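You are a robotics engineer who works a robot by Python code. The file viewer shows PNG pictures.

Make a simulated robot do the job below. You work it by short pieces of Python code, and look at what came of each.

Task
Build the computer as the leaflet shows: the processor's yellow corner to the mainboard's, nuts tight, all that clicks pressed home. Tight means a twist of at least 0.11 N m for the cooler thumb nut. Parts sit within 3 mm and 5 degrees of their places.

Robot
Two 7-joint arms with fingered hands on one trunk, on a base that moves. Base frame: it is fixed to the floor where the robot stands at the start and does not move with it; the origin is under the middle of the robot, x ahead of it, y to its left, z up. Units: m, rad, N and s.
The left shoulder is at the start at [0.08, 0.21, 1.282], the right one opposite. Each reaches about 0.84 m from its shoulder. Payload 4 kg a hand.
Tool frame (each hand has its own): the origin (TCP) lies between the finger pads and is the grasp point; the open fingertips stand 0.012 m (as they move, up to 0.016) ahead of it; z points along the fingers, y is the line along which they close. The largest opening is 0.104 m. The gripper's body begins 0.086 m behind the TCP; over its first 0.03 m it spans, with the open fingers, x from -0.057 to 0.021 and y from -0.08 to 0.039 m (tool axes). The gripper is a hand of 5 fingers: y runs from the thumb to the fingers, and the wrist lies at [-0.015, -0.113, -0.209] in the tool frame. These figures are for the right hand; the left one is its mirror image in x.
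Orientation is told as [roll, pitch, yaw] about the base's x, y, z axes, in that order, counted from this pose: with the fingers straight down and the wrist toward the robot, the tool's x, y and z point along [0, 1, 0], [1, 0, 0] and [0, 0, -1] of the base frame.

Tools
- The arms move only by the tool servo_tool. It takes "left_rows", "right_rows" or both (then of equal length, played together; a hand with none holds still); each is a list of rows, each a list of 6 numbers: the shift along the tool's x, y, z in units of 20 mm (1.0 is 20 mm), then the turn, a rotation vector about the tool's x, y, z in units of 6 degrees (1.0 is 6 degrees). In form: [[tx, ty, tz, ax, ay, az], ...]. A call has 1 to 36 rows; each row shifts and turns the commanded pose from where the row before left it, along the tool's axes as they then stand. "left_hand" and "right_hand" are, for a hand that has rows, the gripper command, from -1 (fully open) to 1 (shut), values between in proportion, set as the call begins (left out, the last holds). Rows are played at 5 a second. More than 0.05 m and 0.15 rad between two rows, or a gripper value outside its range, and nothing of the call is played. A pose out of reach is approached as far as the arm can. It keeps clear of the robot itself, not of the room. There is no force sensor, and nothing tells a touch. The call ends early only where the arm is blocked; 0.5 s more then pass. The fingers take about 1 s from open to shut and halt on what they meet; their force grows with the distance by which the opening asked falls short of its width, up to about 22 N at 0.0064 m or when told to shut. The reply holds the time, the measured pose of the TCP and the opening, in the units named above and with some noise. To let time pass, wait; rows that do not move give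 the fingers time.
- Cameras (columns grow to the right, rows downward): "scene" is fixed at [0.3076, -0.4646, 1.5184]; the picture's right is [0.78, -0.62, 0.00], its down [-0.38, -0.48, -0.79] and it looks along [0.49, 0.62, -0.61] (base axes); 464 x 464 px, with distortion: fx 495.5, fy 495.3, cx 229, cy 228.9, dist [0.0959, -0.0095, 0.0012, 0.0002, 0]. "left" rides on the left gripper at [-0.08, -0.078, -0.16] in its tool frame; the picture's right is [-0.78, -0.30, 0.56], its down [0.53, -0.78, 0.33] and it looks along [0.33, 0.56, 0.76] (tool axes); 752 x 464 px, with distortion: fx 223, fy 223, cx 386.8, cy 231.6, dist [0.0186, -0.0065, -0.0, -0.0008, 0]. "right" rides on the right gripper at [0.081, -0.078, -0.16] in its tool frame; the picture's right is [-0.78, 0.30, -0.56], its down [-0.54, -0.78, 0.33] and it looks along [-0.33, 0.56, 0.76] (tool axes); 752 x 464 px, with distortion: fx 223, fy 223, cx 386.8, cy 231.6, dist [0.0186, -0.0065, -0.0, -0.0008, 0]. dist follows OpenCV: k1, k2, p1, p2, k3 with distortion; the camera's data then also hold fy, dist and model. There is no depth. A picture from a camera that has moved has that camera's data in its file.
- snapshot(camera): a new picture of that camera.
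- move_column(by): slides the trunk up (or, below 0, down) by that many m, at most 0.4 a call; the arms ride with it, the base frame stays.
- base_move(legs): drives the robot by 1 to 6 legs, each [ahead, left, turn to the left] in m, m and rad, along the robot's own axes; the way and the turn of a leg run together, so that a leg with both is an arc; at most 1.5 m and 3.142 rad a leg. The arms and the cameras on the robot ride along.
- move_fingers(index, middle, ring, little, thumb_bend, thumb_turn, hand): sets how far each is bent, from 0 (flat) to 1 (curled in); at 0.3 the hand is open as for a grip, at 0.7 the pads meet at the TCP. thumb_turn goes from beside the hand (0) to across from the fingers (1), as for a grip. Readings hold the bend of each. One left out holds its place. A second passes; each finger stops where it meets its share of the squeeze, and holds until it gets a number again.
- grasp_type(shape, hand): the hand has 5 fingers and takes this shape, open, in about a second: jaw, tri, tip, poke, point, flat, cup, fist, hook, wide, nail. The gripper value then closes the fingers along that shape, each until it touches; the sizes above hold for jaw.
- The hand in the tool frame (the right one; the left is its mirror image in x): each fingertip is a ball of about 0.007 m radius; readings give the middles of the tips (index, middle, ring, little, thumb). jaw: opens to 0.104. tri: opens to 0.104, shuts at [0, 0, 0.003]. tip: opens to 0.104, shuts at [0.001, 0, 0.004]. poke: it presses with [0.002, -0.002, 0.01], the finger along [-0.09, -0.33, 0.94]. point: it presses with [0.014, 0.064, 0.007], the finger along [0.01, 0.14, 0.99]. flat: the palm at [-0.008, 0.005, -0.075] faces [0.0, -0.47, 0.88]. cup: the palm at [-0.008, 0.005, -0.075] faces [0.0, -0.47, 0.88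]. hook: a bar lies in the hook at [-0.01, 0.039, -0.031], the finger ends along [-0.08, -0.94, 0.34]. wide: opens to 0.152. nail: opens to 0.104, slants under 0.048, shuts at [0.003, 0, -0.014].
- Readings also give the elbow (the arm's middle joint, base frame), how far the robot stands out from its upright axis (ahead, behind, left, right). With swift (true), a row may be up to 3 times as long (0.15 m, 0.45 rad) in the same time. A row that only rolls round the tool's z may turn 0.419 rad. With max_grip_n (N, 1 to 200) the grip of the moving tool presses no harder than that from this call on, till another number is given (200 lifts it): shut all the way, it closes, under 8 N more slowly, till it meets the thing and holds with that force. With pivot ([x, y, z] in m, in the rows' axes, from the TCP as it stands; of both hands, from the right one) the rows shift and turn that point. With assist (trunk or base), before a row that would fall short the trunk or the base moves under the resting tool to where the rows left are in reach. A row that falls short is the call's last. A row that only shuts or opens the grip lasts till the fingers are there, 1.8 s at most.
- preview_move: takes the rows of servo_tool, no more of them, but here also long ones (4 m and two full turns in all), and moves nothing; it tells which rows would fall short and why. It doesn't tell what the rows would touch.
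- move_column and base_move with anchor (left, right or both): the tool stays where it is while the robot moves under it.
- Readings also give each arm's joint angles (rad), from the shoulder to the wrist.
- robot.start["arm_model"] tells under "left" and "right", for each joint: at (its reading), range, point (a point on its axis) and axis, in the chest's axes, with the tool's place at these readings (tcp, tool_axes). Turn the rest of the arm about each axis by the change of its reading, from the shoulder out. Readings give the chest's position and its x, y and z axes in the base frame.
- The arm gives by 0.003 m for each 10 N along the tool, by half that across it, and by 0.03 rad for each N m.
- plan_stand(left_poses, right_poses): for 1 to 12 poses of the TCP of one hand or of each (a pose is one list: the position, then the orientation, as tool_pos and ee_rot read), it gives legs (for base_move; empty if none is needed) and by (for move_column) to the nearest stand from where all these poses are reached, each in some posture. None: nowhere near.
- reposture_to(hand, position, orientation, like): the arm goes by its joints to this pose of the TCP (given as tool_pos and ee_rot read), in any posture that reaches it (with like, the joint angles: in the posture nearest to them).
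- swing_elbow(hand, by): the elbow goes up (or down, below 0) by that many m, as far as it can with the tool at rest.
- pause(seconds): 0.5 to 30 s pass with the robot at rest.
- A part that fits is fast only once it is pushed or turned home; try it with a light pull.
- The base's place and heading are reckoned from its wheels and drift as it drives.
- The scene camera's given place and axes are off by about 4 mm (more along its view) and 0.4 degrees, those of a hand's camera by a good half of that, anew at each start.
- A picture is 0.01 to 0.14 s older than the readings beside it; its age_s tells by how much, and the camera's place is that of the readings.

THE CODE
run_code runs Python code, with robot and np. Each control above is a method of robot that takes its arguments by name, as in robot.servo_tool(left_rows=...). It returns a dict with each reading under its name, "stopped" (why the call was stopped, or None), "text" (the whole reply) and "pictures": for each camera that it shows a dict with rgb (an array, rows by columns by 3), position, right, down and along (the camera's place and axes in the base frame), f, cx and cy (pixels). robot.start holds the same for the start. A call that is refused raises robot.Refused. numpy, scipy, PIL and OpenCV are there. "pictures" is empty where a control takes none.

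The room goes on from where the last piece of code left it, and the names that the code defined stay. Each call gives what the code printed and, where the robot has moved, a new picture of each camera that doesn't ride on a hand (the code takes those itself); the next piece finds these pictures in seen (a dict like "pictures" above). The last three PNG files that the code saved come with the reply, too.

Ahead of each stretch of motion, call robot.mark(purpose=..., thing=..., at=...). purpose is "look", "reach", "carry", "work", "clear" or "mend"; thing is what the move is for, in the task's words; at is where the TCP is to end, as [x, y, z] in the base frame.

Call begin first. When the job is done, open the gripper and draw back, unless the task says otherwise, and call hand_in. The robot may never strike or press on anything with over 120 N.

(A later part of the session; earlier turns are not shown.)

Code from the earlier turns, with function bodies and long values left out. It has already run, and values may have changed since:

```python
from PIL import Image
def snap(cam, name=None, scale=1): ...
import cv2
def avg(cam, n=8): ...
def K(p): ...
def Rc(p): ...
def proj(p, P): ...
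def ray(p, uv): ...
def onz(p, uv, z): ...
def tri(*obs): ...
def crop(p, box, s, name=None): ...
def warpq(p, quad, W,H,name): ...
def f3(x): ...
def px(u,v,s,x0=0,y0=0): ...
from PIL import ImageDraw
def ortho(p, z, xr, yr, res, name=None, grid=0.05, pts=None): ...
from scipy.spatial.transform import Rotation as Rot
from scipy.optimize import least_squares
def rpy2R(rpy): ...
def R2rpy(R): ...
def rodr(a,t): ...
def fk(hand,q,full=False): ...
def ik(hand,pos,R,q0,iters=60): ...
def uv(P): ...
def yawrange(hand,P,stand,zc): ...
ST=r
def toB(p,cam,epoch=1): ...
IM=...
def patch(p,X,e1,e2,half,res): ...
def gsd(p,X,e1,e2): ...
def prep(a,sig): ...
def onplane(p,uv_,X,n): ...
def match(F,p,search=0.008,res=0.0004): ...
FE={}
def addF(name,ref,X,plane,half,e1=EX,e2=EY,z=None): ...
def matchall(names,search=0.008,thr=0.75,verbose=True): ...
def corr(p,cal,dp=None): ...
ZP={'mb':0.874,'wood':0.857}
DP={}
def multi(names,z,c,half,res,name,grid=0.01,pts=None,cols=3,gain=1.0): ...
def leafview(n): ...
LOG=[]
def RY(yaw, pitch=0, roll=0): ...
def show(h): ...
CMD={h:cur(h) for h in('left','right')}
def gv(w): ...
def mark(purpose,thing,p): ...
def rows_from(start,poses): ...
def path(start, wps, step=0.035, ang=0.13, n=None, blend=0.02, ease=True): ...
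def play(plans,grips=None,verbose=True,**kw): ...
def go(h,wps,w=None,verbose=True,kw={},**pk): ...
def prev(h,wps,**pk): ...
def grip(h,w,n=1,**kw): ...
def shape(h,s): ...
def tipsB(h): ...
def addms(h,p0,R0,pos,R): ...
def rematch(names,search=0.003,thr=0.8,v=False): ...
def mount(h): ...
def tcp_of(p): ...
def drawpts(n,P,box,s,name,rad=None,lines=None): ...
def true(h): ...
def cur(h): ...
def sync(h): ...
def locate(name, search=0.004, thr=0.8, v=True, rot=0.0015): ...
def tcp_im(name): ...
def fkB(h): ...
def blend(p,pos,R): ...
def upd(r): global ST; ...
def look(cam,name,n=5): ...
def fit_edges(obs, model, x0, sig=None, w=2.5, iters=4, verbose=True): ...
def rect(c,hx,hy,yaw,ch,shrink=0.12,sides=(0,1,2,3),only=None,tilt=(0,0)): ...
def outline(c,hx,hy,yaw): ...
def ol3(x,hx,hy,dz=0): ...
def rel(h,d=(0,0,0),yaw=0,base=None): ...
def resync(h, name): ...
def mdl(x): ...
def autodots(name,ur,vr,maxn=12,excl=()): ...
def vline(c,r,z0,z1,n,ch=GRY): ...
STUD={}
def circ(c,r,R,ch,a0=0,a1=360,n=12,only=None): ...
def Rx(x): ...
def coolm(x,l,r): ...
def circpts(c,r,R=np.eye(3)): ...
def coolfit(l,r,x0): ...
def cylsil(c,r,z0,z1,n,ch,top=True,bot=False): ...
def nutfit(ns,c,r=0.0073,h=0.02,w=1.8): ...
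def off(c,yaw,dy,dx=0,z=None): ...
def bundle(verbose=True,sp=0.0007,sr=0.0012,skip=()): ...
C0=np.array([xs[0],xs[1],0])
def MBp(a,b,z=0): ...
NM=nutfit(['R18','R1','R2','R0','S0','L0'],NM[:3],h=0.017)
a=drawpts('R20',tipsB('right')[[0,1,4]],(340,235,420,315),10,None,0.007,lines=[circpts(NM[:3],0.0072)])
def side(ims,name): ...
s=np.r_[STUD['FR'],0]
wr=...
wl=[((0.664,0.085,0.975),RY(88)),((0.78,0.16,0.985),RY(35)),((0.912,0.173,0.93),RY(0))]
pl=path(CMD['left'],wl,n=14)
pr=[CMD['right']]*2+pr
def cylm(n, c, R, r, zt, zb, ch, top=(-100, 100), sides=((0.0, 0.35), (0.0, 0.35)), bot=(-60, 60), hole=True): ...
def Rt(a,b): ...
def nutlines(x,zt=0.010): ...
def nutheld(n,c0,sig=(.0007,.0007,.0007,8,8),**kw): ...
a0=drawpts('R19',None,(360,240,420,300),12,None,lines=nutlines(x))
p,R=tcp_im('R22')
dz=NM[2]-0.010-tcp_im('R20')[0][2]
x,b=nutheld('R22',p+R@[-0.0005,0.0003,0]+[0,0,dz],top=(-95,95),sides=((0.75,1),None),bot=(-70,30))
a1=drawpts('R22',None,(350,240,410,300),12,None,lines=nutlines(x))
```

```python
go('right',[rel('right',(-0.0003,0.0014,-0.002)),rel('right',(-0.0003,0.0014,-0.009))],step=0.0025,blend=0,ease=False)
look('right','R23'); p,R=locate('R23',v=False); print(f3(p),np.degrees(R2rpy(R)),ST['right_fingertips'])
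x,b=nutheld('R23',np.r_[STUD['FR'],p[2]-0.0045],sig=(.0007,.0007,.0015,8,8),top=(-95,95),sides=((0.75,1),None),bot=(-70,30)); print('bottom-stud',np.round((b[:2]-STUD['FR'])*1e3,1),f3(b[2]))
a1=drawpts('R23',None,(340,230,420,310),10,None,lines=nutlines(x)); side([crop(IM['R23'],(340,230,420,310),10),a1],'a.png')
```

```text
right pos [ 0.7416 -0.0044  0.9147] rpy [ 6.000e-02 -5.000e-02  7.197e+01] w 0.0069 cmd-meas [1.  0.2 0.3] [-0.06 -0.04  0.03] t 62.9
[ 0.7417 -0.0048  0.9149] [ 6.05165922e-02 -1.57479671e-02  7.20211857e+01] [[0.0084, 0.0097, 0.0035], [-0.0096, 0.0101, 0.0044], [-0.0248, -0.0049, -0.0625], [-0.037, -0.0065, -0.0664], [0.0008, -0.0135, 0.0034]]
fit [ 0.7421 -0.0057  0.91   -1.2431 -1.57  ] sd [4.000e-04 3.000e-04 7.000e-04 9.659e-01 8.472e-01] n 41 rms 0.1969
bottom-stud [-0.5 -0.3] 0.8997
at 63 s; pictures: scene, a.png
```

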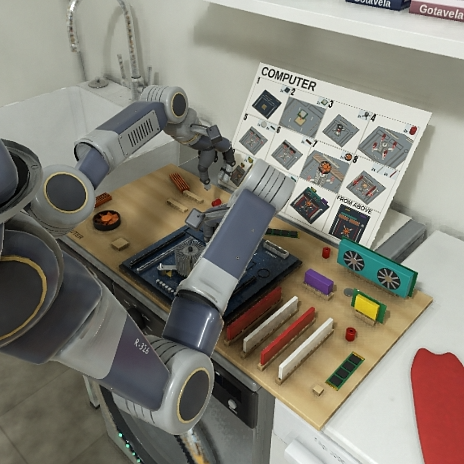

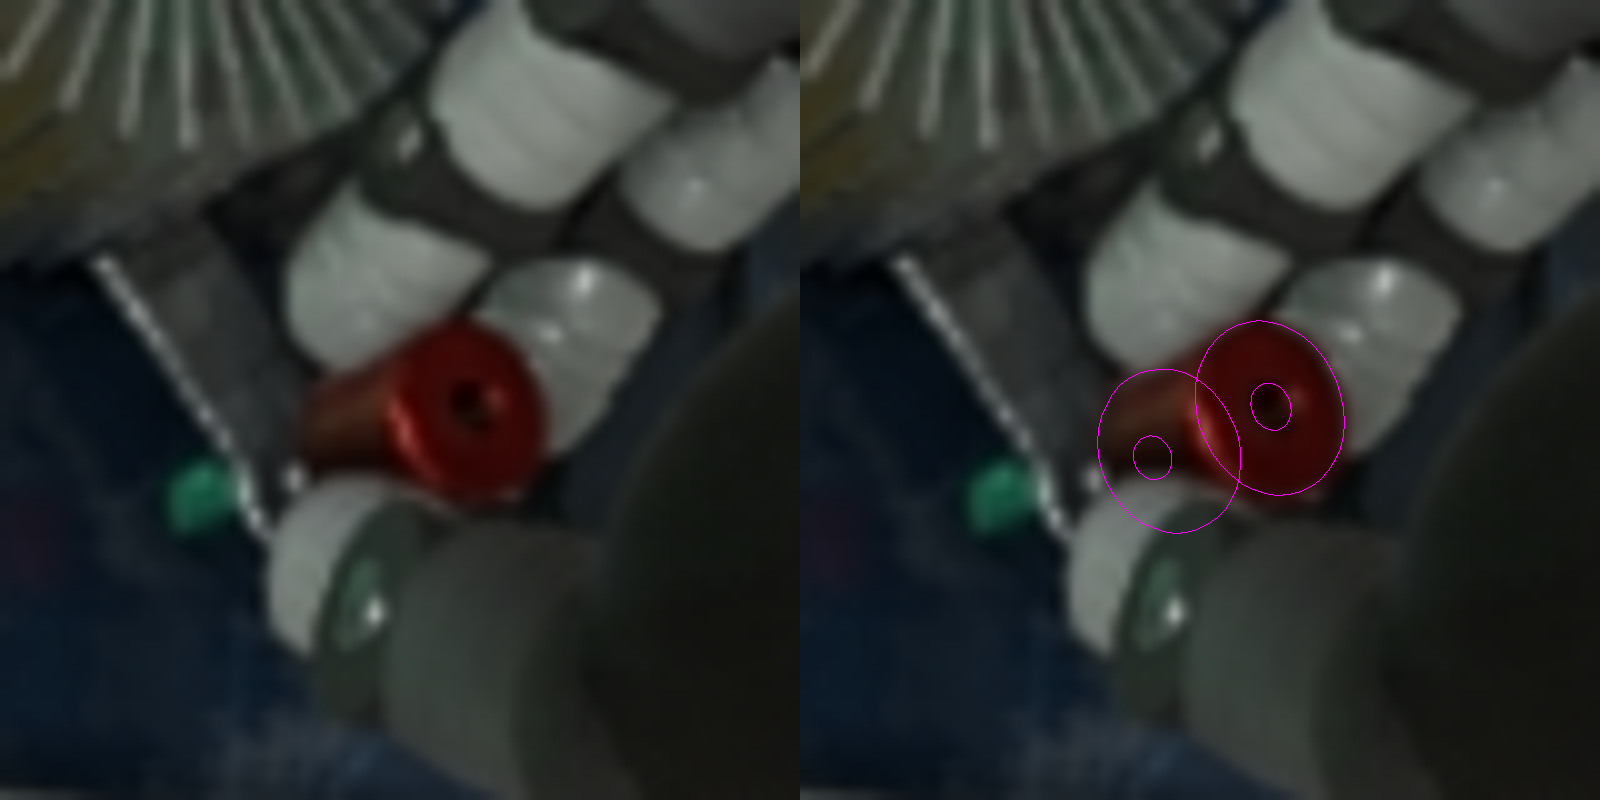

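```python
go('right',[rel('right',(0.0005,0.0002,-0.006))],n=3,ease=False)
look('right','R24'); p,R=locate('R24',v=False); print(f3(p),np.degrees(R2rpy(R)),ST['right_fingertips'])
def nuttop(n,k,z0,w=2.5,v=True):
    x=fit_edges([n],lambda x:cylm(n,np.r_[STUD[k][0]+x[1],STUD[k][1]+x[2],x[0]],np.eye(3),0.0074,0,-0.017,(1,-1.3,0),top=(-95,95),sides=(None,None),bot=None),[z0,0,0],(.003,.00015,.00015),w=w,iters=5,verbose=False)
    if v: print('nut',k,'top',f3(x))
    return x[0]
x,b=nutheld('R24',np.r_[STUD['FR'],p[2]-0.0045],sig=(.0003,.0003,.003,3,3),top=(-95,95),sides=((0.75,1),None),bot=(-70,30)); print('bottom-stud',np.round((b[:2]-STUD['FR'])*1e3,1),f3(b[2]))
nuttop('R23','FR',0.92); nuttop('R24','FR',0.915)
a1=drawpts('R24',None,(340,230,420,310),10,None,lines=nutlines(x)); side([crop(IM['R24'],(340,230,420,310),10),a1],'a.png')
```

```text
right pos [ 0.7428 -0.0039  0.9092] rpy [-2.000e-02 -5.000e-02  7.203e+01] w 0.0064 cmd-meas [ 0.3 -0.1 -0.2] [-0.04  0.04 -0.03] t 63.9
[ 0.7423 -0.0044  0.909 ] [9.50491517e-03 5.39901338e-02 7.20308336e+01] [[0.0087, 0.0079, 0.0041], [-0.0091, 0.0091, 0.0038], [-0.0248, -0.0049, -0.0625], [-0.037, -0.0065, -0.0664], [0.0004, -0.0145, 0.0027]]
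fit [ 0.7429 -0.0059  0.904   1.0064 -1.8425] sd [3.000e-04 2.000e-04 4.000e-04 9.822e-01 9.236e-01] n 38 rms 0.2036
bottom-stud [ 0.4 -0.1] 0.8937
nut FR top [ 9.189e-01 -1.000e-04  2.000e-04]
nut FR top [ 9.135e-01  0.000e+00 -2.000e-04]
at 64 s; pictures: scene, a.png
```

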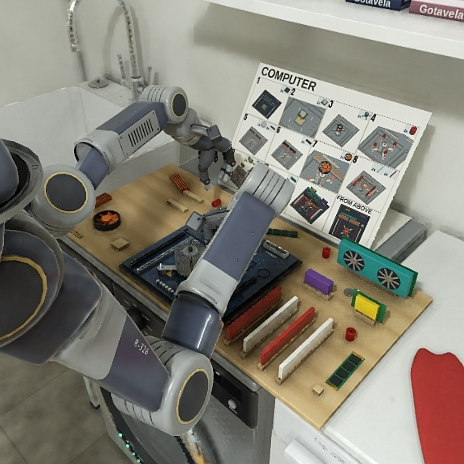

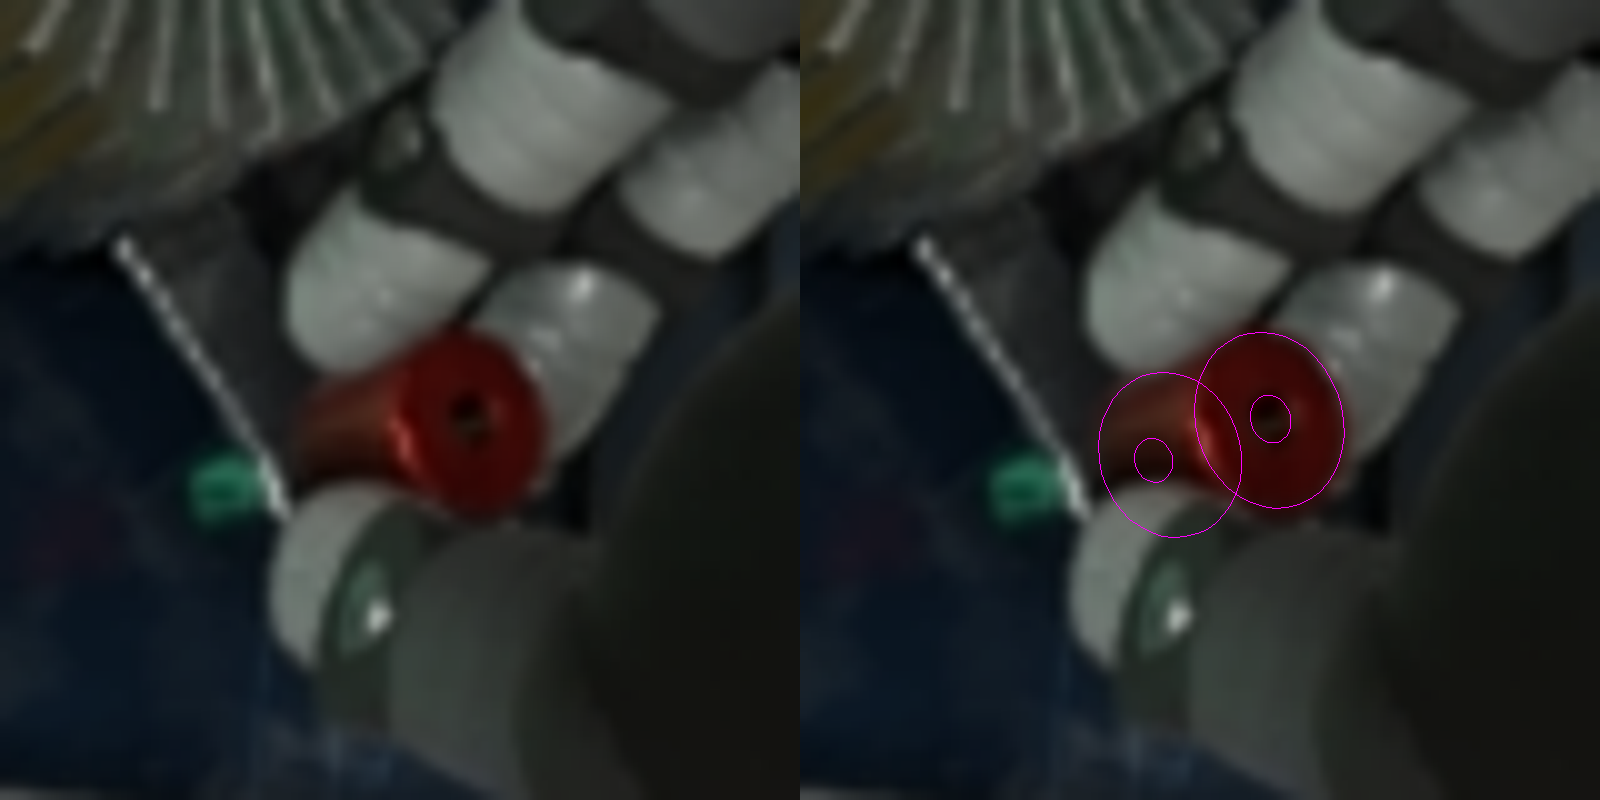

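```python
resync('right','R24')
mark('work','cooler thumb nut',[STUD['FR'][0],STUD['FR'][1],0.907])
S=lambda k,z:np.r_[STUD[k],z]
play({'right':path(CMD['right'],[(S('FR',0.9068),RY(72))],n=3,ease=False)},{'right':1.0},max_grip_n=200)
print(ST['right_fingertips'])
look('right','R25'); p,R=locate('R25',v=False); print(f3(p),np.degrees(R2rpy(R))); nuttop('R25','FR',0.913)
def turn(h,k,z,y0,y1,n=None,w=None,verbose=True):
    n=n or max(3,int(np.ceil(abs(y1-y0)/16))+1); wt=np.ones(n); wt[0]=wt[-1]=0.55; ys=y0+(y1-y0)*np.cumsum(wt)/wt.sum()
    return [(CMD[h][0].copy(),Rot.from_euler('z',y-y0,degrees=True).as_matrix()@CMD[h][1]) for y in ys]
play({'right':turn('right','FR',0,72,-2,n=7)})
print(ST['right_fingertips'])
look('right','R26'); p,R=locate('R26',v=False); print(f3(p),np.degrees(R2rpy(R))); nuttop('R26','FR',0.913)
side([crop(IM['R25'],(340,230,420,310),10),crop(IM['R26'],(340,230,420,310),10)],'a.png'); crop(IM['R26'],(230,150,530,400),5,'b.png')
```

```text
resync [-0.8 -0.4  0. ] [-0.05  0.03  0.03]
right pos [ 0.743  -0.0061  0.9079] rpy [ 1.000e-02 -1.800e-01  7.198e+01] w 0.0049 cmd-meas [-0.1  0.5 -1.1] [-0.17  0.05  0.02] t 65.0
[[0.0101, 0.0066, 0.0041], [-0.0078, 0.0082, 0.0046], [-0.0253, -0.0037, -0.0652], [-0.0368, -0.0047, -0.0714], [0.0013, -0.0119, 0.0015]]
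[ 0.7427 -0.0058  0.9079] [-1.19646670e-02 -1.07347652e-01  7.19917057e+01]
nut FR top [ 9.136e-01  1.000e-04 -2.000e-04]
right pos [ 0.7416 -0.0055  0.9075] rpy [-0.   -0.06 -2.16] w 0.0033 cmd-meas [ 1.3 -0.1 -0.7] [0.   0.06 0.16] t 66.9
[[0.011, 0.0037, 0.0025], [-0.0074, 0.0086, 0.0044], [-0.0253, -0.0037, -0.0652], [-0.0368, -0.0047, -0.0714], [0.0015, -0.0114, 0.0021]]
[ 0.7421 -0.005   0.9074] [-0.00742996 -0.03086611 -2.13273649]
nut FR top [ 0.9136 -0.     -0.    ]
at 67 s; pictures: scene, a.png, b.png
```

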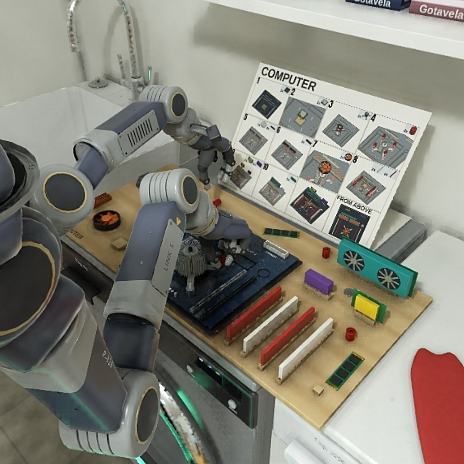

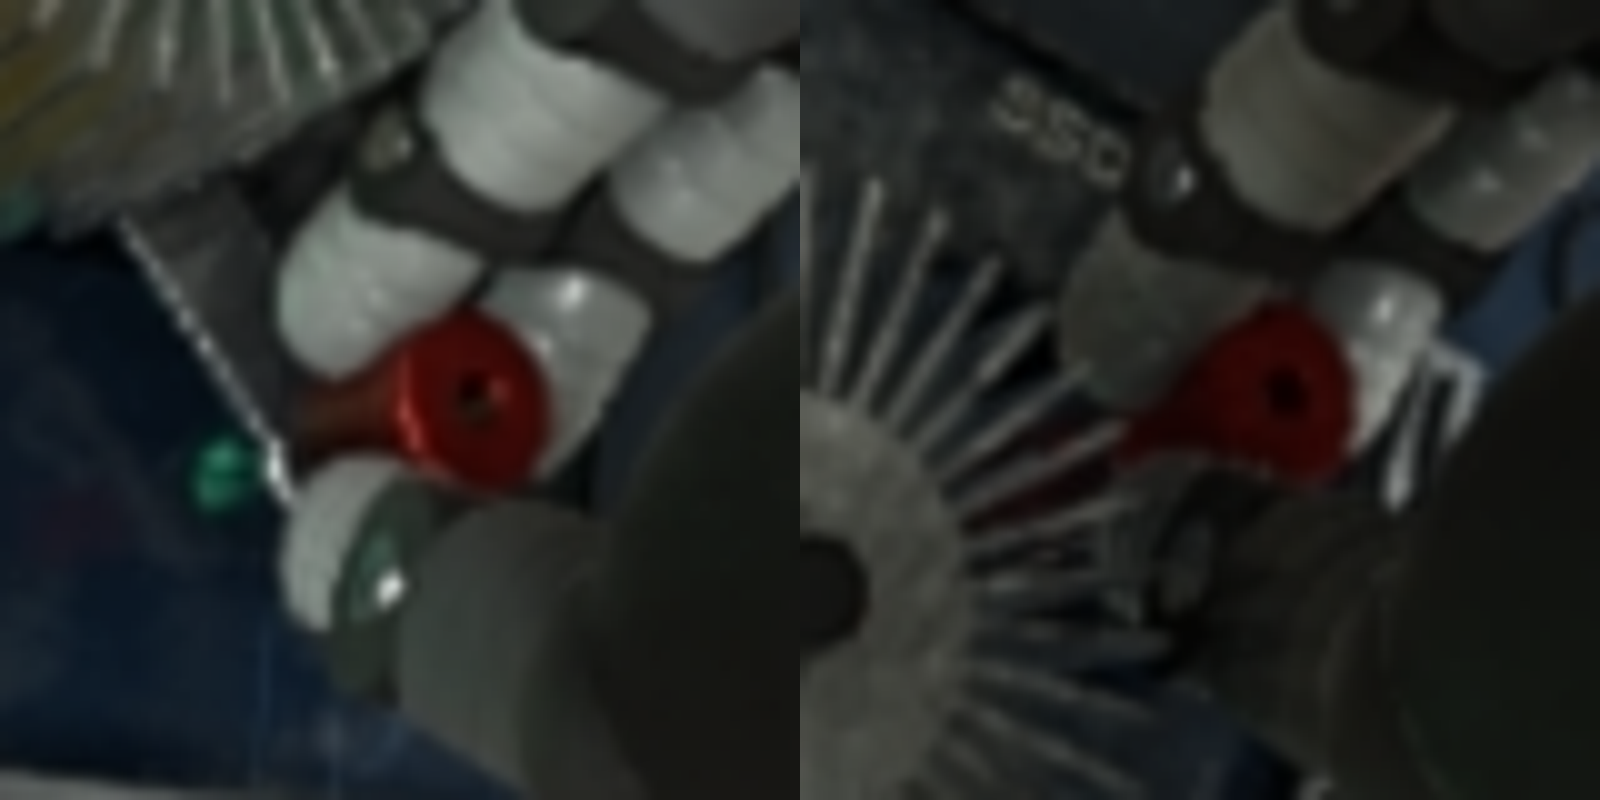

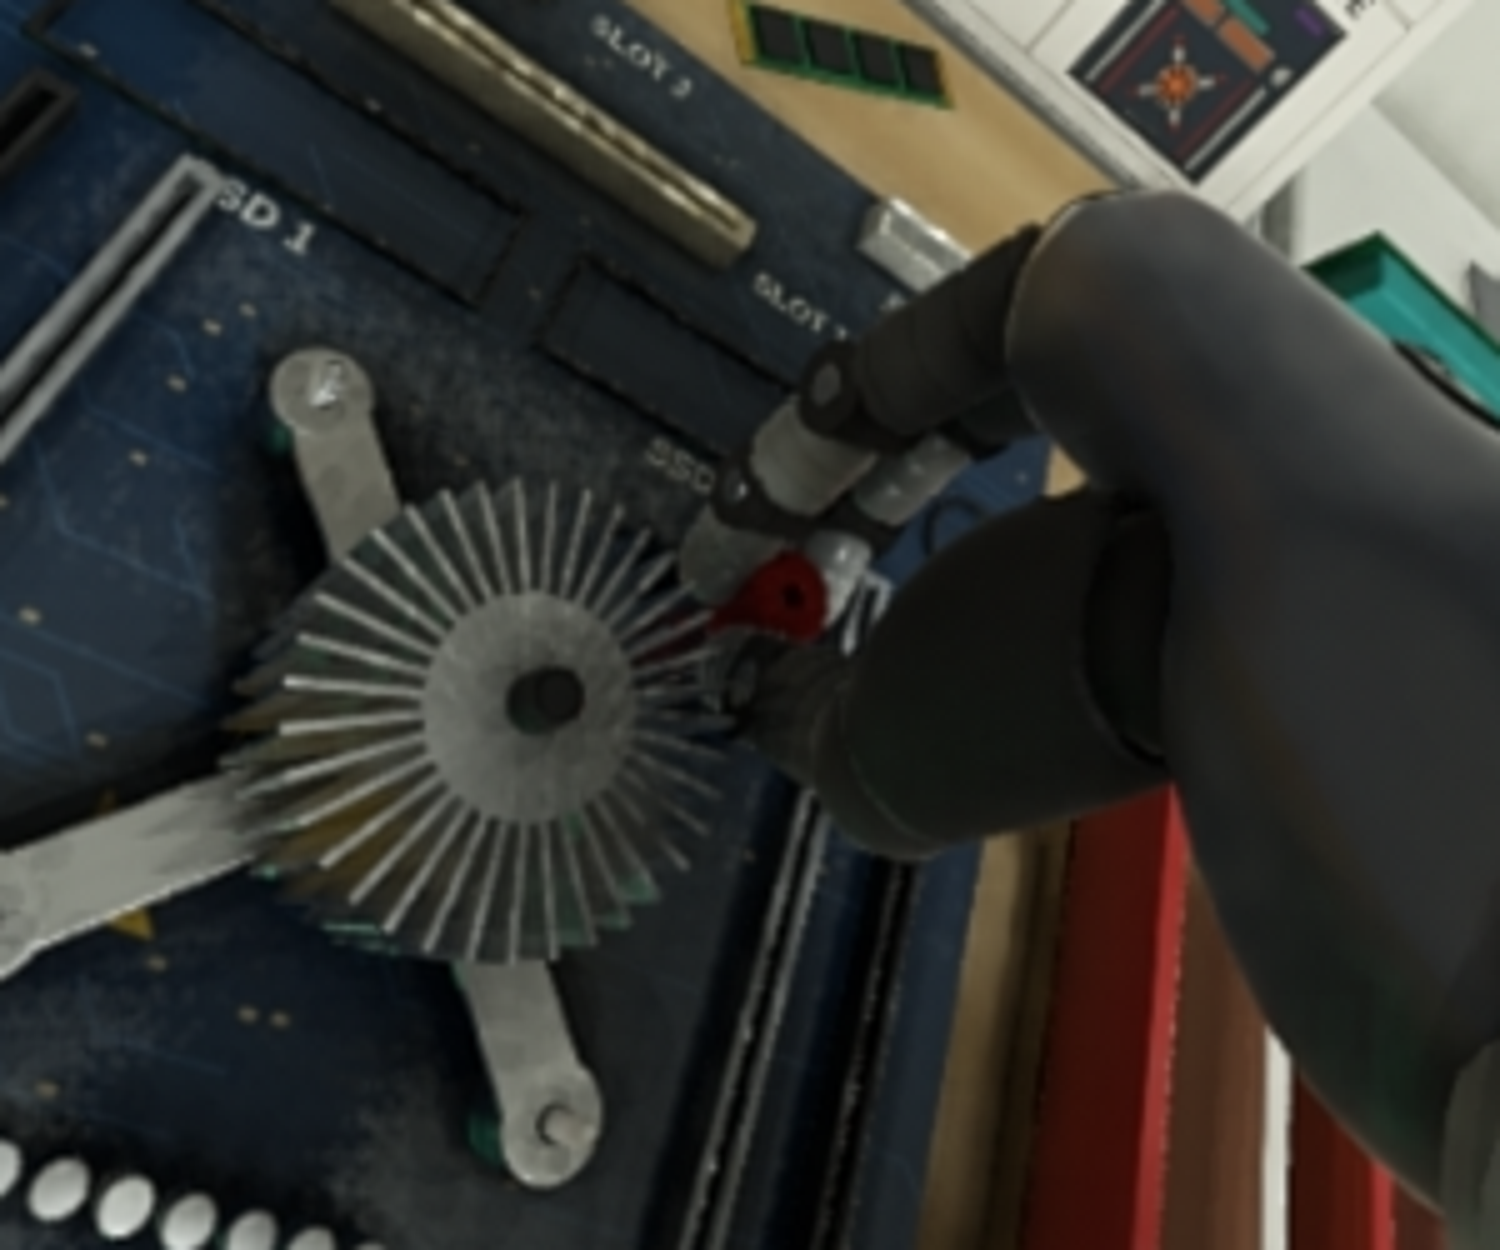

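```python
def seqyaw(c,y0,y1,dz,n):
    # first row small turn with the height change, the rest pure rolls
    s=np.sign(y1-y0); wt=np.ones(n-1); wt[-1]=0.55; ys=np.r_[y0+7*s,y0+7*s+(y1-y0-7*s)*np.cumsum(wt)/wt.sum()]
    return [(c[0]+[0,0,dz],Rot.from_euler('z',y-y0,degrees=True).as_matrix()@c[1]) for y in ys]
HIST={}
def yaw_of(R): return np.degrees(np.arctan2(R[1,1],R[0,1]))
def stroke(h,k,ya,yb,tag,dz0=0.0012,back=True):
    if back:
        c=CMD[h]; y0=yaw_of(c[1]); play({h:[c]+seqyaw(c,y0,ya,dz0,int(abs(ya-y0)/19)+2)},{h:gv(0.022)},verbose=False)
        n=tag+'a'; look(h,n,10); p,R=locate(n,v=False); z=nuttop(n,k,0.9135,v=False); HIST.setdefault(k,[]).append(n)
        print(tag,'open  top %.5f'%z,'pos',np.round((p-CMD[h][0])*1e3,1),'yaw err %.2f'%(yaw_of(R)-yaw_of(CMD[h][1])))
    c=CMD[h]; y0=yaw_of(c[1]); play({h:[c]+seqyaw(c,y0,yb,-0.0012,int(abs(yb-y0)/16)+2)},{h:1.0},verbose=False,max_grip_n=200)
    n=tag+'b'; look(h,n,3); p,R=locate(n,v=False)
    print(tag,'shut  pos',np.round((p-CMD[h][0])*1e3,1),'yaw err %.2f'%(yaw_of(R)-yaw_of(CMD[h][1])),np.round(np.array(ST[h+'_fingertips'])[[0,1,4]]*1e3,1).tolist(),ST[h+'_gripper_width'],ST['t'])
stroke('right','FR',76,-2,'FR2',dz0=0.0025)
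stroke('right','FR',76,-2,'FR3')
def enh(n,box,s,g=1.8):
    p=dict(IM[n]); p['rgb']=255*(np.clip(p['rgb'],0,255)/255)**(1/g); return crop(p,box,s)
side([enh(n,(350,240,410,305),12) for n in HIST['FR']],'a.png')
```

```text
FR2 open  top 0.91343 pos [ 0.2 -0.7  0.9] yaw err 0.20
FR2 shut  pos [-0.3  0.5  1.4] yaw err -0.14 [[8.1, 8.7, 3.9], [-11.1, 7.2, 2.8], [1.6, -12.2, 2.3]] 0.0063 72.2
FR3 open  top 0.91323 pos [ 0.  -0.4  0.1] yaw err 0.37
FR3 shut  pos [ 0.1 -2.4 -0.5] yaw err -0.22 [[9.6, 8.1, 3.6], [-7.8, 5.4, 3.0], [-1.6, -11.6, 1.4]] 0.0036 77.2
at 77 s; pictures: scene, a.png
```

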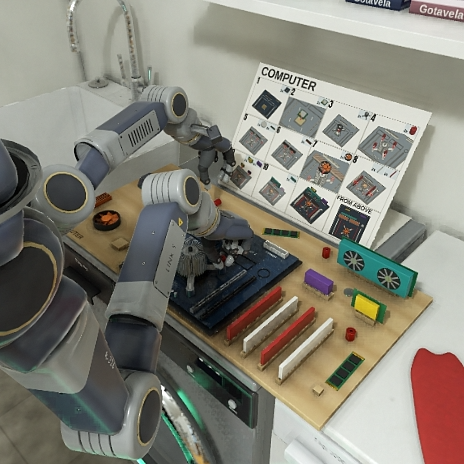

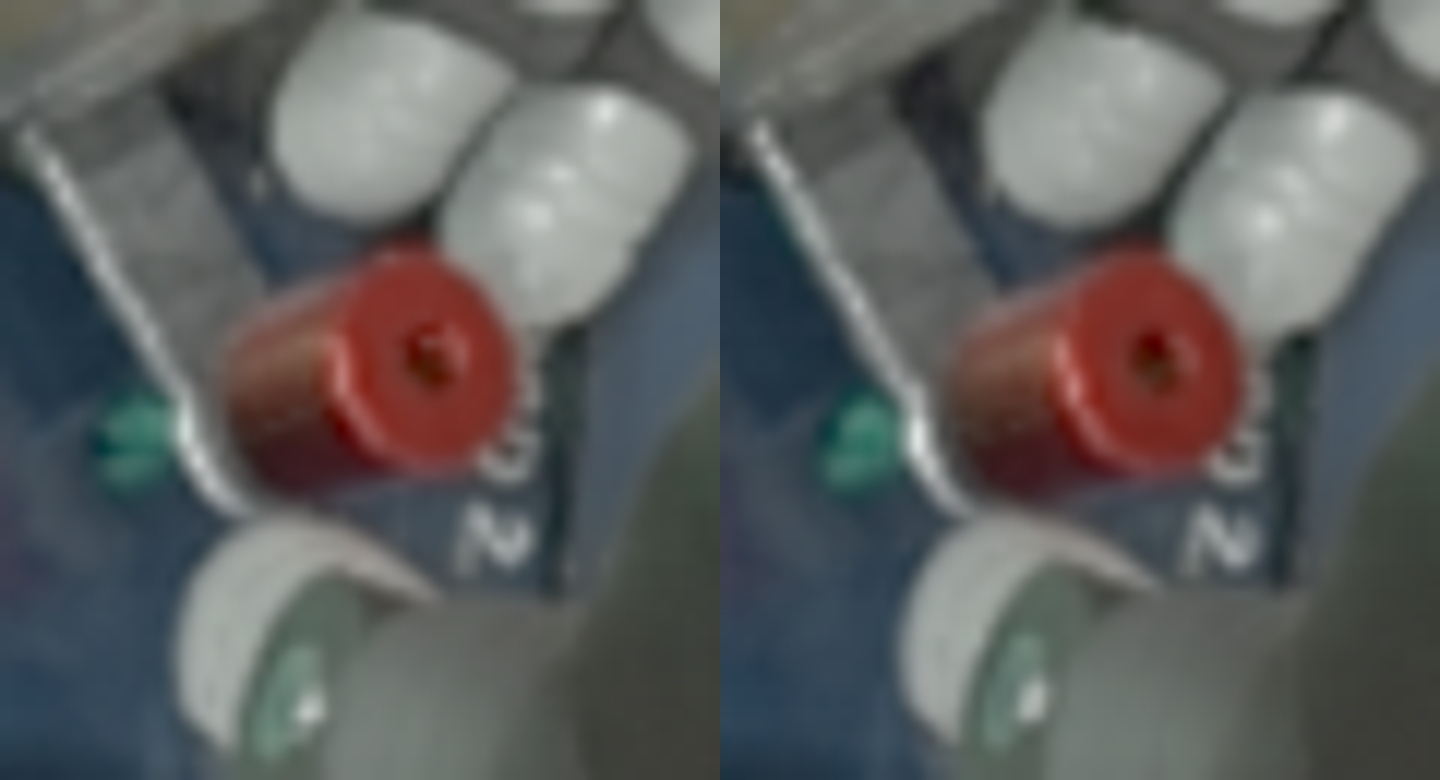

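```python
stroke('right','FR',76,-2,'FR4')
stroke('right','FR',76,-2,'FR5')
side([enh(n,(350,240,410,305),7) for n in HIST['FR']],'a.png')
for n in HIST['FR']+['FR3b','FR4b','FR5b']: print(n,[k for k,F in FE.items() if n in F['obs']],np.round(DP[n]*1e3,1))
```

```text
FR4 open  top 0.91314 pos [-0.1 -0.3  0.5] yaw err 0.46
FR4 shut  pos [-0.7 -0.8  0.2] yaw err 0.02 [[11.3, 8.4, 3.0], [-8.0, 9.0, 3.3], [-1.7, -10.9, 2.1]] 0.0049 82.2
FR5 open  top 0.91325 pos [-0.3 -0.6  0.7] yaw err 0.37
FR5 shut  pos [-0.3 -1.4  0.3] yaw err 0.03 [[7.6, 10.1, 4.0], [-8.6, 6.5, 2.6], [-1.9, -12.0, 2.0]] 0.0051 87.7
FR2a ['power', 'ssd1', 'caps', 'lf20', 'lf21', 'd1', 'd3', 'd8', 'd11', 'd14', 'a49'] [-0.  -0.4  0.1 -1.   0.9  0.5]
FR3a ['power', 'ssd1', 'caps', 'lf20', 'lf21', 'd1', 'd3', 'd11', 'd14', 'a46', 'a49'] [-0.3  0.   0.  -1.3  1.   1. ]
FR4a ['power', 'ssd1', 'caps', 'ring', 'lf20', 'lf21', 'd1', 'd3', 'd7', 'd11', 'd14', 'a46', 'a49'] [ 0.  -0.1 -0.5 -1.1  0.1  0.4]
FR5a ['power', 'ssd1', 'caps', 'ring', 'lf20', 'lf21', 'd1', 'd3', 'd7', 'd8', 'd11', 'd14', 'a49'] [-0.2 -0.2 -0.1 -1.2  1.2  0.7]
FR3b ['slot1', 'slot2', 'ssd1', 'caps', 'ssdFa', 'ssdFb', 'lf01', 'lf02', 'lf12', 'lf13', 'd1', 'd2', 'd3', 'd4', 'd7', 'd8', 'd9', 'd12', 'd13', 'd14', 'd15', 'd16', 'a46', 'a47', 'a48', 'a49', 'bar2'] [ 0.3  0.3  0.2 -0.4  0.7  0.7]
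FR4b ['slot2', 'ssd1', 'caps', 'ssdFa', 'ssdFb', 'lf01', 'lf02', 'lf12', 'lf13', 'lf23', 'd1', 'd2', 'd3', 'd4', 'd7', 'd8', 'd9', 'd12', 'd13', 'd14', 'd15', 'd16', 'a46', 'a47', 'a48', 'a49', 'bar2'] [ 0.7  1.5 -0.5 -0.4  0.7  0.1]
FR5b ['slot1', 'slot2', 'ssd1', 'caps', 'ssdFa', 'ssdFb', 'lf01', 'lf02', 'lf12', 'lf13', 'lf23', 'd1', 'd2', 'd3', 'd4', 'd7', 'd8', 'd9', 'd12', 'd13', 'd14', 'd15', 'd16', 'a46', 'a47', 'a48', 'a49'] [ 1.   0.5  0.1 -0.3  0.7 -0. ]
at 88 s; pictures: scene, a.png
```

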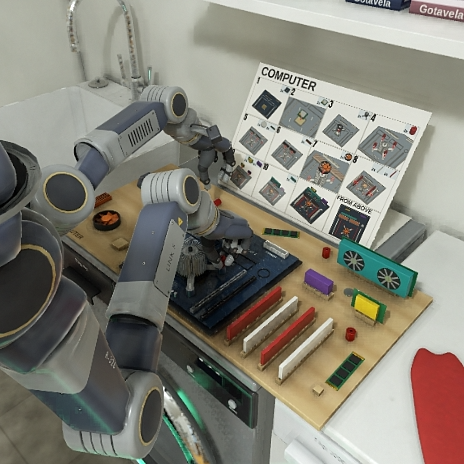

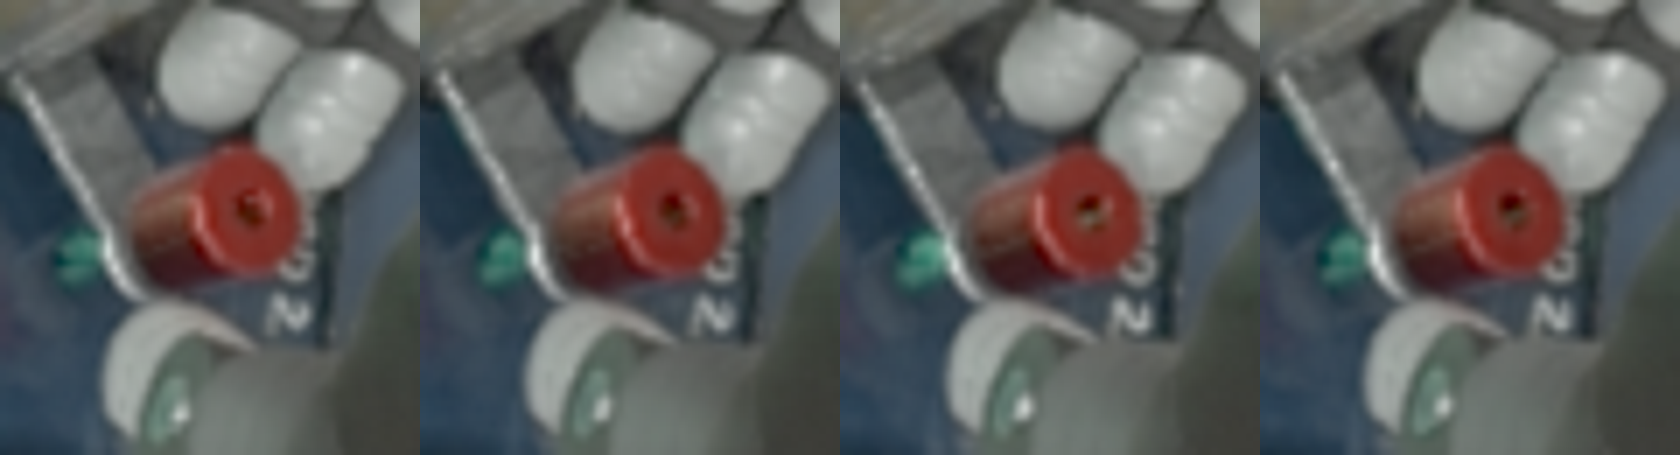

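```python
def topview(n,k,z,half=0.010,res=0.00005):
    s=np.arange(half,-half,-res); A,B=np.meshgrid(s,s,indexing='ij')
    w=proj(IM[n],np.stack([STUD[k][0]+A.ravel(),STUD[k][1]+B.ravel(),np.full(A.size,z)],1)).reshape(len(s),len(s),2).astype(np.float32)
    return cv2.remap(IM[n]['rgb'].astype(np.float32),w[...,0],w[...,1],cv2.INTER_CUBIC)
T=[topview(n,'FR',0.9132) for n in HIST['FR']]
m=np.mean(T,0)
row1=np.hstack([np.clip((t[...,0]-np.median(t[120:280,120:280,0]))*8+128,0,255) for t in T])
row2=np.hstack([np.clip((t[...,0]-m[...,0])*16+128,0,255) for t in T])
Image.fromarray(np.vstack([row1,row2]).astype(np.uint8)).save('a.png')
def unwrap(n,k,z0=0.896,z1=0.9135):
    d=STUD[k]-IM[n]['position'][:2]; a=np.arctan2(d[1],d[0])+np.pi+np.radians(np.linspace(-85,85,400)); z=np.linspace(z1,z0,200); Z,A=np.meshgrid(z,a,indexing='ij')
    w=proj(IM[n],np.stack([STUD[k][0]+0.0073*np.cos(A).ravel(),STUD[k][1]+0.0073*np.sin(A).ravel(),Z.ravel()],1)).reshape(200,400,2).astype(np.float32)
    return cv2.remap(IM[n]['rgb'].astype(np.float32),w[...,0],w[...,1],cv2.INTER_CUBIC)
W=[unwrap(n,'FR') for n in HIST['FR']]; m=np.mean(W,0)
Image.fromarray(np.vstack([np.hstack([np.clip(w*3,0,255) for w in W]),np.hstack([np.clip((w-m)*14+128,0,255) for w in W])]).astype(np.uint8)).save('b.png')
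print(LOG[-1])
```

```text
t: 87.7
left_tool_pos: [0.8779, 0.298, 0.9288]
left_ee_rot: [-0.003, 0.005, 0.143]
left_gripper_width: 0.0342
left_shape: tri
left_bend: [0.56, 0.57, 0.95, 0.96, 0.57, 1.0]
left_fingertips: [[-0.0075, 0.0235, 0.0043], [0.0092, 0.0243, 0.0041], [0.0255, -0.0076, -0.0551], [0.0361, -0.0073, -0.0624], [0.0, -0.0244, 0.0026]]
left_joint angles: [-0.527, 0.967, 0.97, 0.993, -0.583, -1.025, -0.271]
left_elbow: [0.4892, 0.1756, 1.1023]
right_tool_pos: [0.7353, 0.0958, 0.9083]
right_ee_rot: [0.005, -0.002, 0.104]
right_gripper_width: 0.0051
right_shape: tri
right_bend: [0.67, 0.71, 1.0, 1.0, 0.67, 1.0]
right_fingertips: [[0.0076, 0.0101, 0.004], [-0.0086, 0.0065, 0.0026], [-0.0246, -0.0049, -0.065], [-0.0378, -0.0048, -0.07], [-0.0019, -0.012, 0.002]]
right_joint angles: [-0.192, 0.36, -0.356, 1.595, -0.225, -1.382, 0.574]
right_elbow: [0.4181, -0.1115, 0.9937]
right joints allow a turn about the tool's z of: [0.873, -3.142]
trunk travel left (down, up): [-0.657, 0.183]
robot x, y, heading: [0.2242, 0.0626, 0.137]
stands out: [0.743, 0.27, 0.298, 0.286]
chest position: [0.2256, 0.0627, 1.2828]
chest axes: [[0.9905, 0.1373, -0.0021], [-0.1373, 0.9905, 0.0005], [0.0022, -0.0002, 1.0]]
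at 88 s; pictures: a.png, b.png
```

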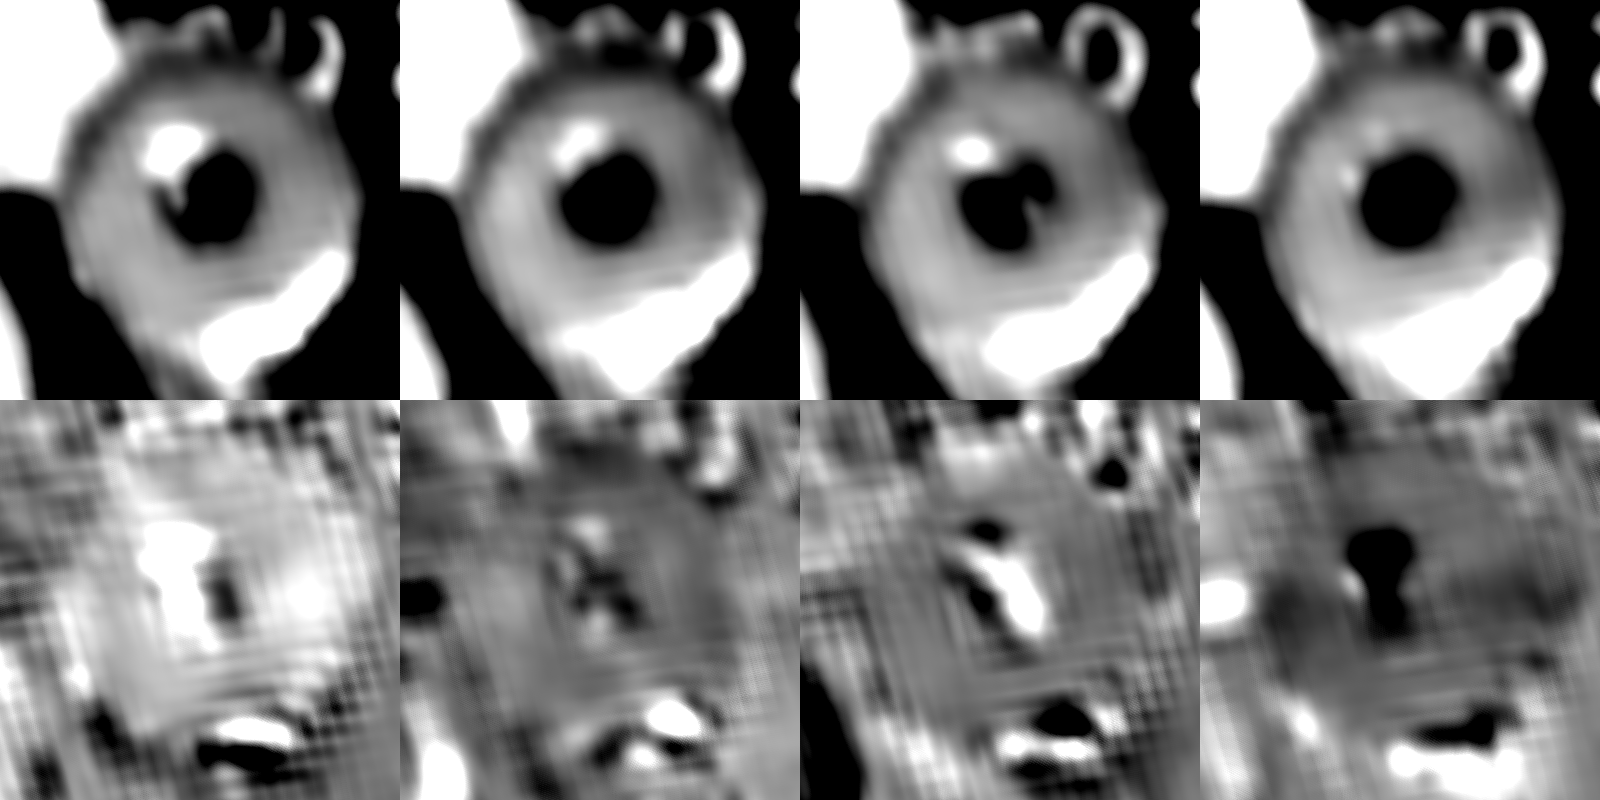

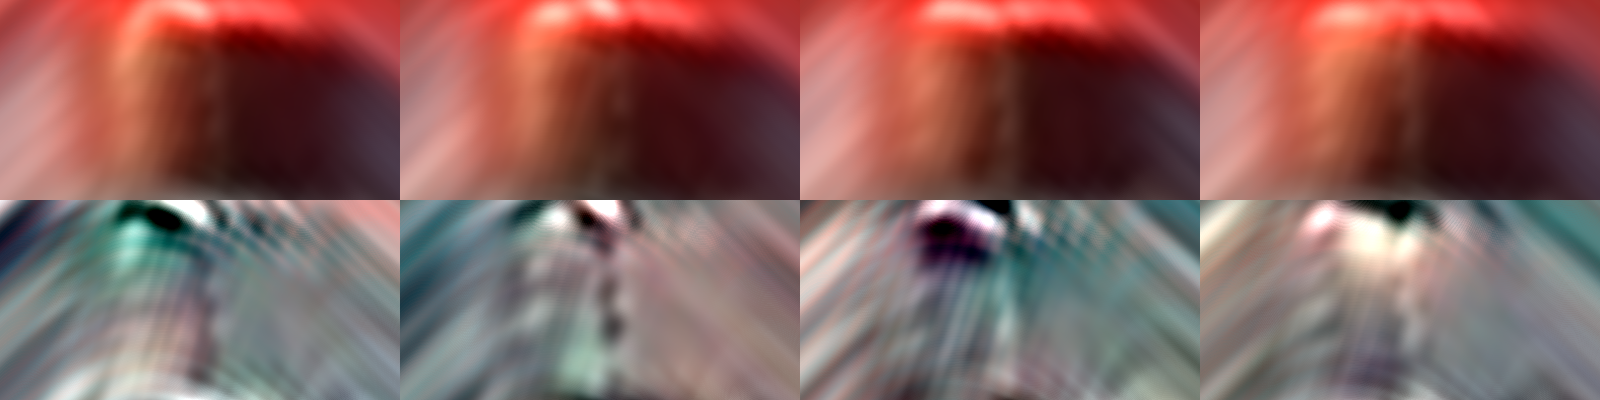

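```python
def relpose(a,b):
    # pose change between two near pictures of one hand camera, from dense tracking on the mainboard plane
    pa,pb=IM[a],IM[b]; ks=[k for k,F in FE.items() if a in F['obs'] and b in F['obs']]
    ga,gb=[np.clip(p['rgb'].mean(2)*1.5,0,255).astype(np.uint8) for p in(pa,pb)]
    X=np.array([FE[k]['X'] for k in ks]); w0=proj(pa,X).astype(np.float32); w1=proj(pb,X).astype(np.float32)
    w1,st,er=cv2.calcOpticalFlowPyrLK(ga,gb,w0.reshape(-1,1,2),w1.reshape(-1,1,2).copy(),winSize=(13,13),maxLevel=0,flags=cv2.OPTFLOW_USE_INITIAL_FLOW,criteria=(3,50,1e-4))
    w1=w1.reshape(-1,2); d0=DP.get(a,np.zeros(6)); t0=tcp_im(a)[0]
    def res(d):
        q=dict(pa); Rd=Rot.from_rotvec(d[3:]).as_matrix(); q['position']=t0+Rd@(pa['position']-t0)+d[:3]; q['right'],q['down'],q['along']=Rc(pa)@Rd.T
        return (proj(q,X)-w1).ravel()
    s=least_squares(res,np.zeros(6),x_scale=1e-3,loss='soft_l1',f_scale=0.08)
    return np.round(s.x[:3]*1e3,2),np.round(np.degrees(s.x[3:]),3),round(float(np.median(np.abs(s.fun))),3)
look('right','FR5c',8); locate('FR5c',v=False)
grip('right',0.022)
look('right','FR5d',8); locate('FR5d',v=False)
print(relpose('FR5c','FR5d'), ST['right_fingertips'])
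for n in ('R26','FR2b','FR3b','FR4b','FR5b'): print(n,relpose(n,'FR5d'))
```

```text
right pos [ 0.7431 -0.0059  0.9076] rpy [ 0.15 -0.07 -1.79] w 0.0212 cmd-meas [-0.2  0.3  0.5] [-0.15  0.07 -0.21] t 89.2
(array([ 1.34,  1.65, -0.44]), array([-0.06 ,  0.057,  0.14 ]), 0.056) [[0.0083, 0.0184, 0.0033], [-0.0093, 0.0185, 0.0042], [-0.0253, -0.0062, -0.0557], [-0.0372, -0.0085, -0.0631], [0.0003, -0.0186, 0.0032]]
R26 (array([ 1.88, -0.39,  0.56]), array([ 0.124, -0.016,  0.285]), 0.05)
FR2b (array([ 1.3 , -0.28, -1.42]), array([0.058, 0.189, 0.3  ]), 0.043)
FR3b (array([0.89, 2.59, 0.29]), array([-0.001,  0.026,  0.377]), 0.081)
FR4b (array([ 1.71,  1.01, -0.31]), array([-0.174,  0.271,  0.135]), 0.052)
FR5b (array([ 1.35,  1.65, -0.46]), array([-0.049,  0.054,  0.142]), 0.066)
at 89 s; pictures: scene
```

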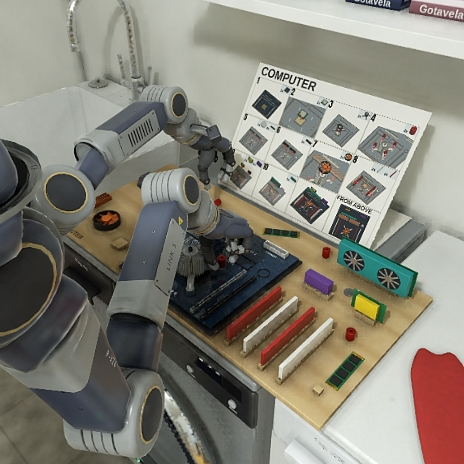

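```python
def nutdz(a,b,k,z0=0.9133,v=False):
    pa,pb=IM[a],IM[b]
    ga,gb=[np.clip(p['rgb'].mean(2)*2,0,255).astype(np.uint8) for p in(pa,pb)]
    # static corners near the nut, on the mainboard
    c=proj(pa,S(k,z0))[0]; ks=[kk for kk,F in FE.items() if a in F['obs'] and b in F['obs']]
    X=np.array([FE[kk]['X'] for kk in ks]); m=np.zeros(ga.shape,np.uint8)
    poly=proj(pa,[MBp(-0.07,-0.12,ZP['mb']),MBp(0.12,-0.12,ZP['mb']),MBp(0.12,0.12,ZP['mb']),MBp(-0.07,0.12,ZP['mb'])]); cv2.fillPoly(m,[np.clip(poly,-2000,2000).astype(np.int32)],255)
    if pa['cam']=='right': m[:,350:]=0
    else: m[:,:424]=0
    cc=proj(pa,[C0+[0,0,0.92]])[0]; cv2.circle(m,(int(cc[0]),int(cc[1])),62,0,-1)
    g=cv2.goodFeaturesToTrack(ga,80,0.01,7,mask=m).reshape(-1,2); X=np.r_[X,onz(pa,g,ZP['mb']+0.003)]
    w0=proj(pa,X).astype(np.float32); w1=proj(pb,X).astype(np.float32)
    w1=cv2.calcOpticalFlowPyrLK(ga,gb,w0.reshape(-1,1,2),w1.reshape(-1,1,2).copy(),winSize=(13,13),maxLevel=0,flags=cv2.OPTFLOW_USE_INITIAL_FLOW,criteria=(3,50,1e-4))[0].reshape(-1,2)
    def cam(d):
        q=dict(pb); q['position']=pb['position']+d[:3]; q['right'],q['down'],q['along']=Rc(pb)@Rot.from_rotvec(d[3:]).as_matrix().T; return q
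    s=least_squares(lambda d:(proj(cam(d),X)-w1).ravel(),np.zeros(6),x_scale=1e-3,loss='cauchy',f_scale=0.08); qb=cam(s.x)
    s_=np.arange(0.0105,-0.0105,-0.0003); A,B=np.meshgrid(s_,s_,indexing='ij'); keep=np.hypot(A,B).ravel()<0.0095
    def samp(p,d):
        w=proj(p,np.stack([STUD[k][0]+A.ravel()+d[1],STUD[k][1]+B.ravel()+d[2],np.full(A.size,z0+d[0])],1)).astype(np.float32)
        from scipy.ndimage import map_coordinates
        ch=cv2.GaussianBlur((p['rgb']@np.array([1,-1.0,0])).astype(np.float32),(0,0),0.6)
        return map_coordinates(ch,[w[:,1],w[:,0]],order=3)[keep]
    ta=samp(pa,[0,0,0])
    s2=least_squares(lambda d:samp(qb,[d[0],0,0])*d[1]-ta,[0,1],x_scale=[1e-3,1],diff_step=None,method='trf',jac=lambda d:np.c_[(samp(qb,[d[0]+5e-5,0,0])-samp(qb,[d[0]-5e-5,0,0]))/1e-4*d[1],samp(qb,[d[0],0,0])])
    return round(s2.x[0]*1e3,2)
H=HIST['FR']
for a in H: print(a,[nutdz(a,b,'FR') for b in H])
```

```text
FR2a [np.float64(0.0), np.float64(-0.14), np.float64(-0.18), np.float64(-0.41)]
FR3a [np.float64(0.19), np.float64(0.0), np.float64(-0.06), np.float64(-0.31)]
FR4a [np.float64(0.27), np.float64(0.49), np.float64(-0.0), np.float64(-0.23)]
FR5a [np.float64(0.42), np.float64(0.31), np.float64(0.41), np.float64(0.0)]
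at 89 s; pictures: none, as the robot has not moved
```

```python
def grid(ims,cols,name):
    w,h=ims[0].size; rows=-(-len(ims)//cols); o=Image.new('RGB',(w*cols,h*rows))
    for i,im in enumerate(ims): o.paste(im,((i%cols)*w,(i//cols)*h))
    o.save(name)
def gl(im,s):
    d=ImageDraw.Draw(im,'RGBA')
    for x in range(0,im.width,10*s): d.line([(x,0),(x,im.height)],fill=(0,255,255,90))
    for y in range(0,im.height,10*s): d.line([(0,y),(im.width,y)],fill=(0,255,255,90))
    return im
grid([gl(enh(n,(355,230,415,305),9,2.2),9) for n in ('R25','R26','FR2b','FR3b','FR4b','FR5c')],3,'a.png')
```

```text
at 89 s; pictures: a.png
```

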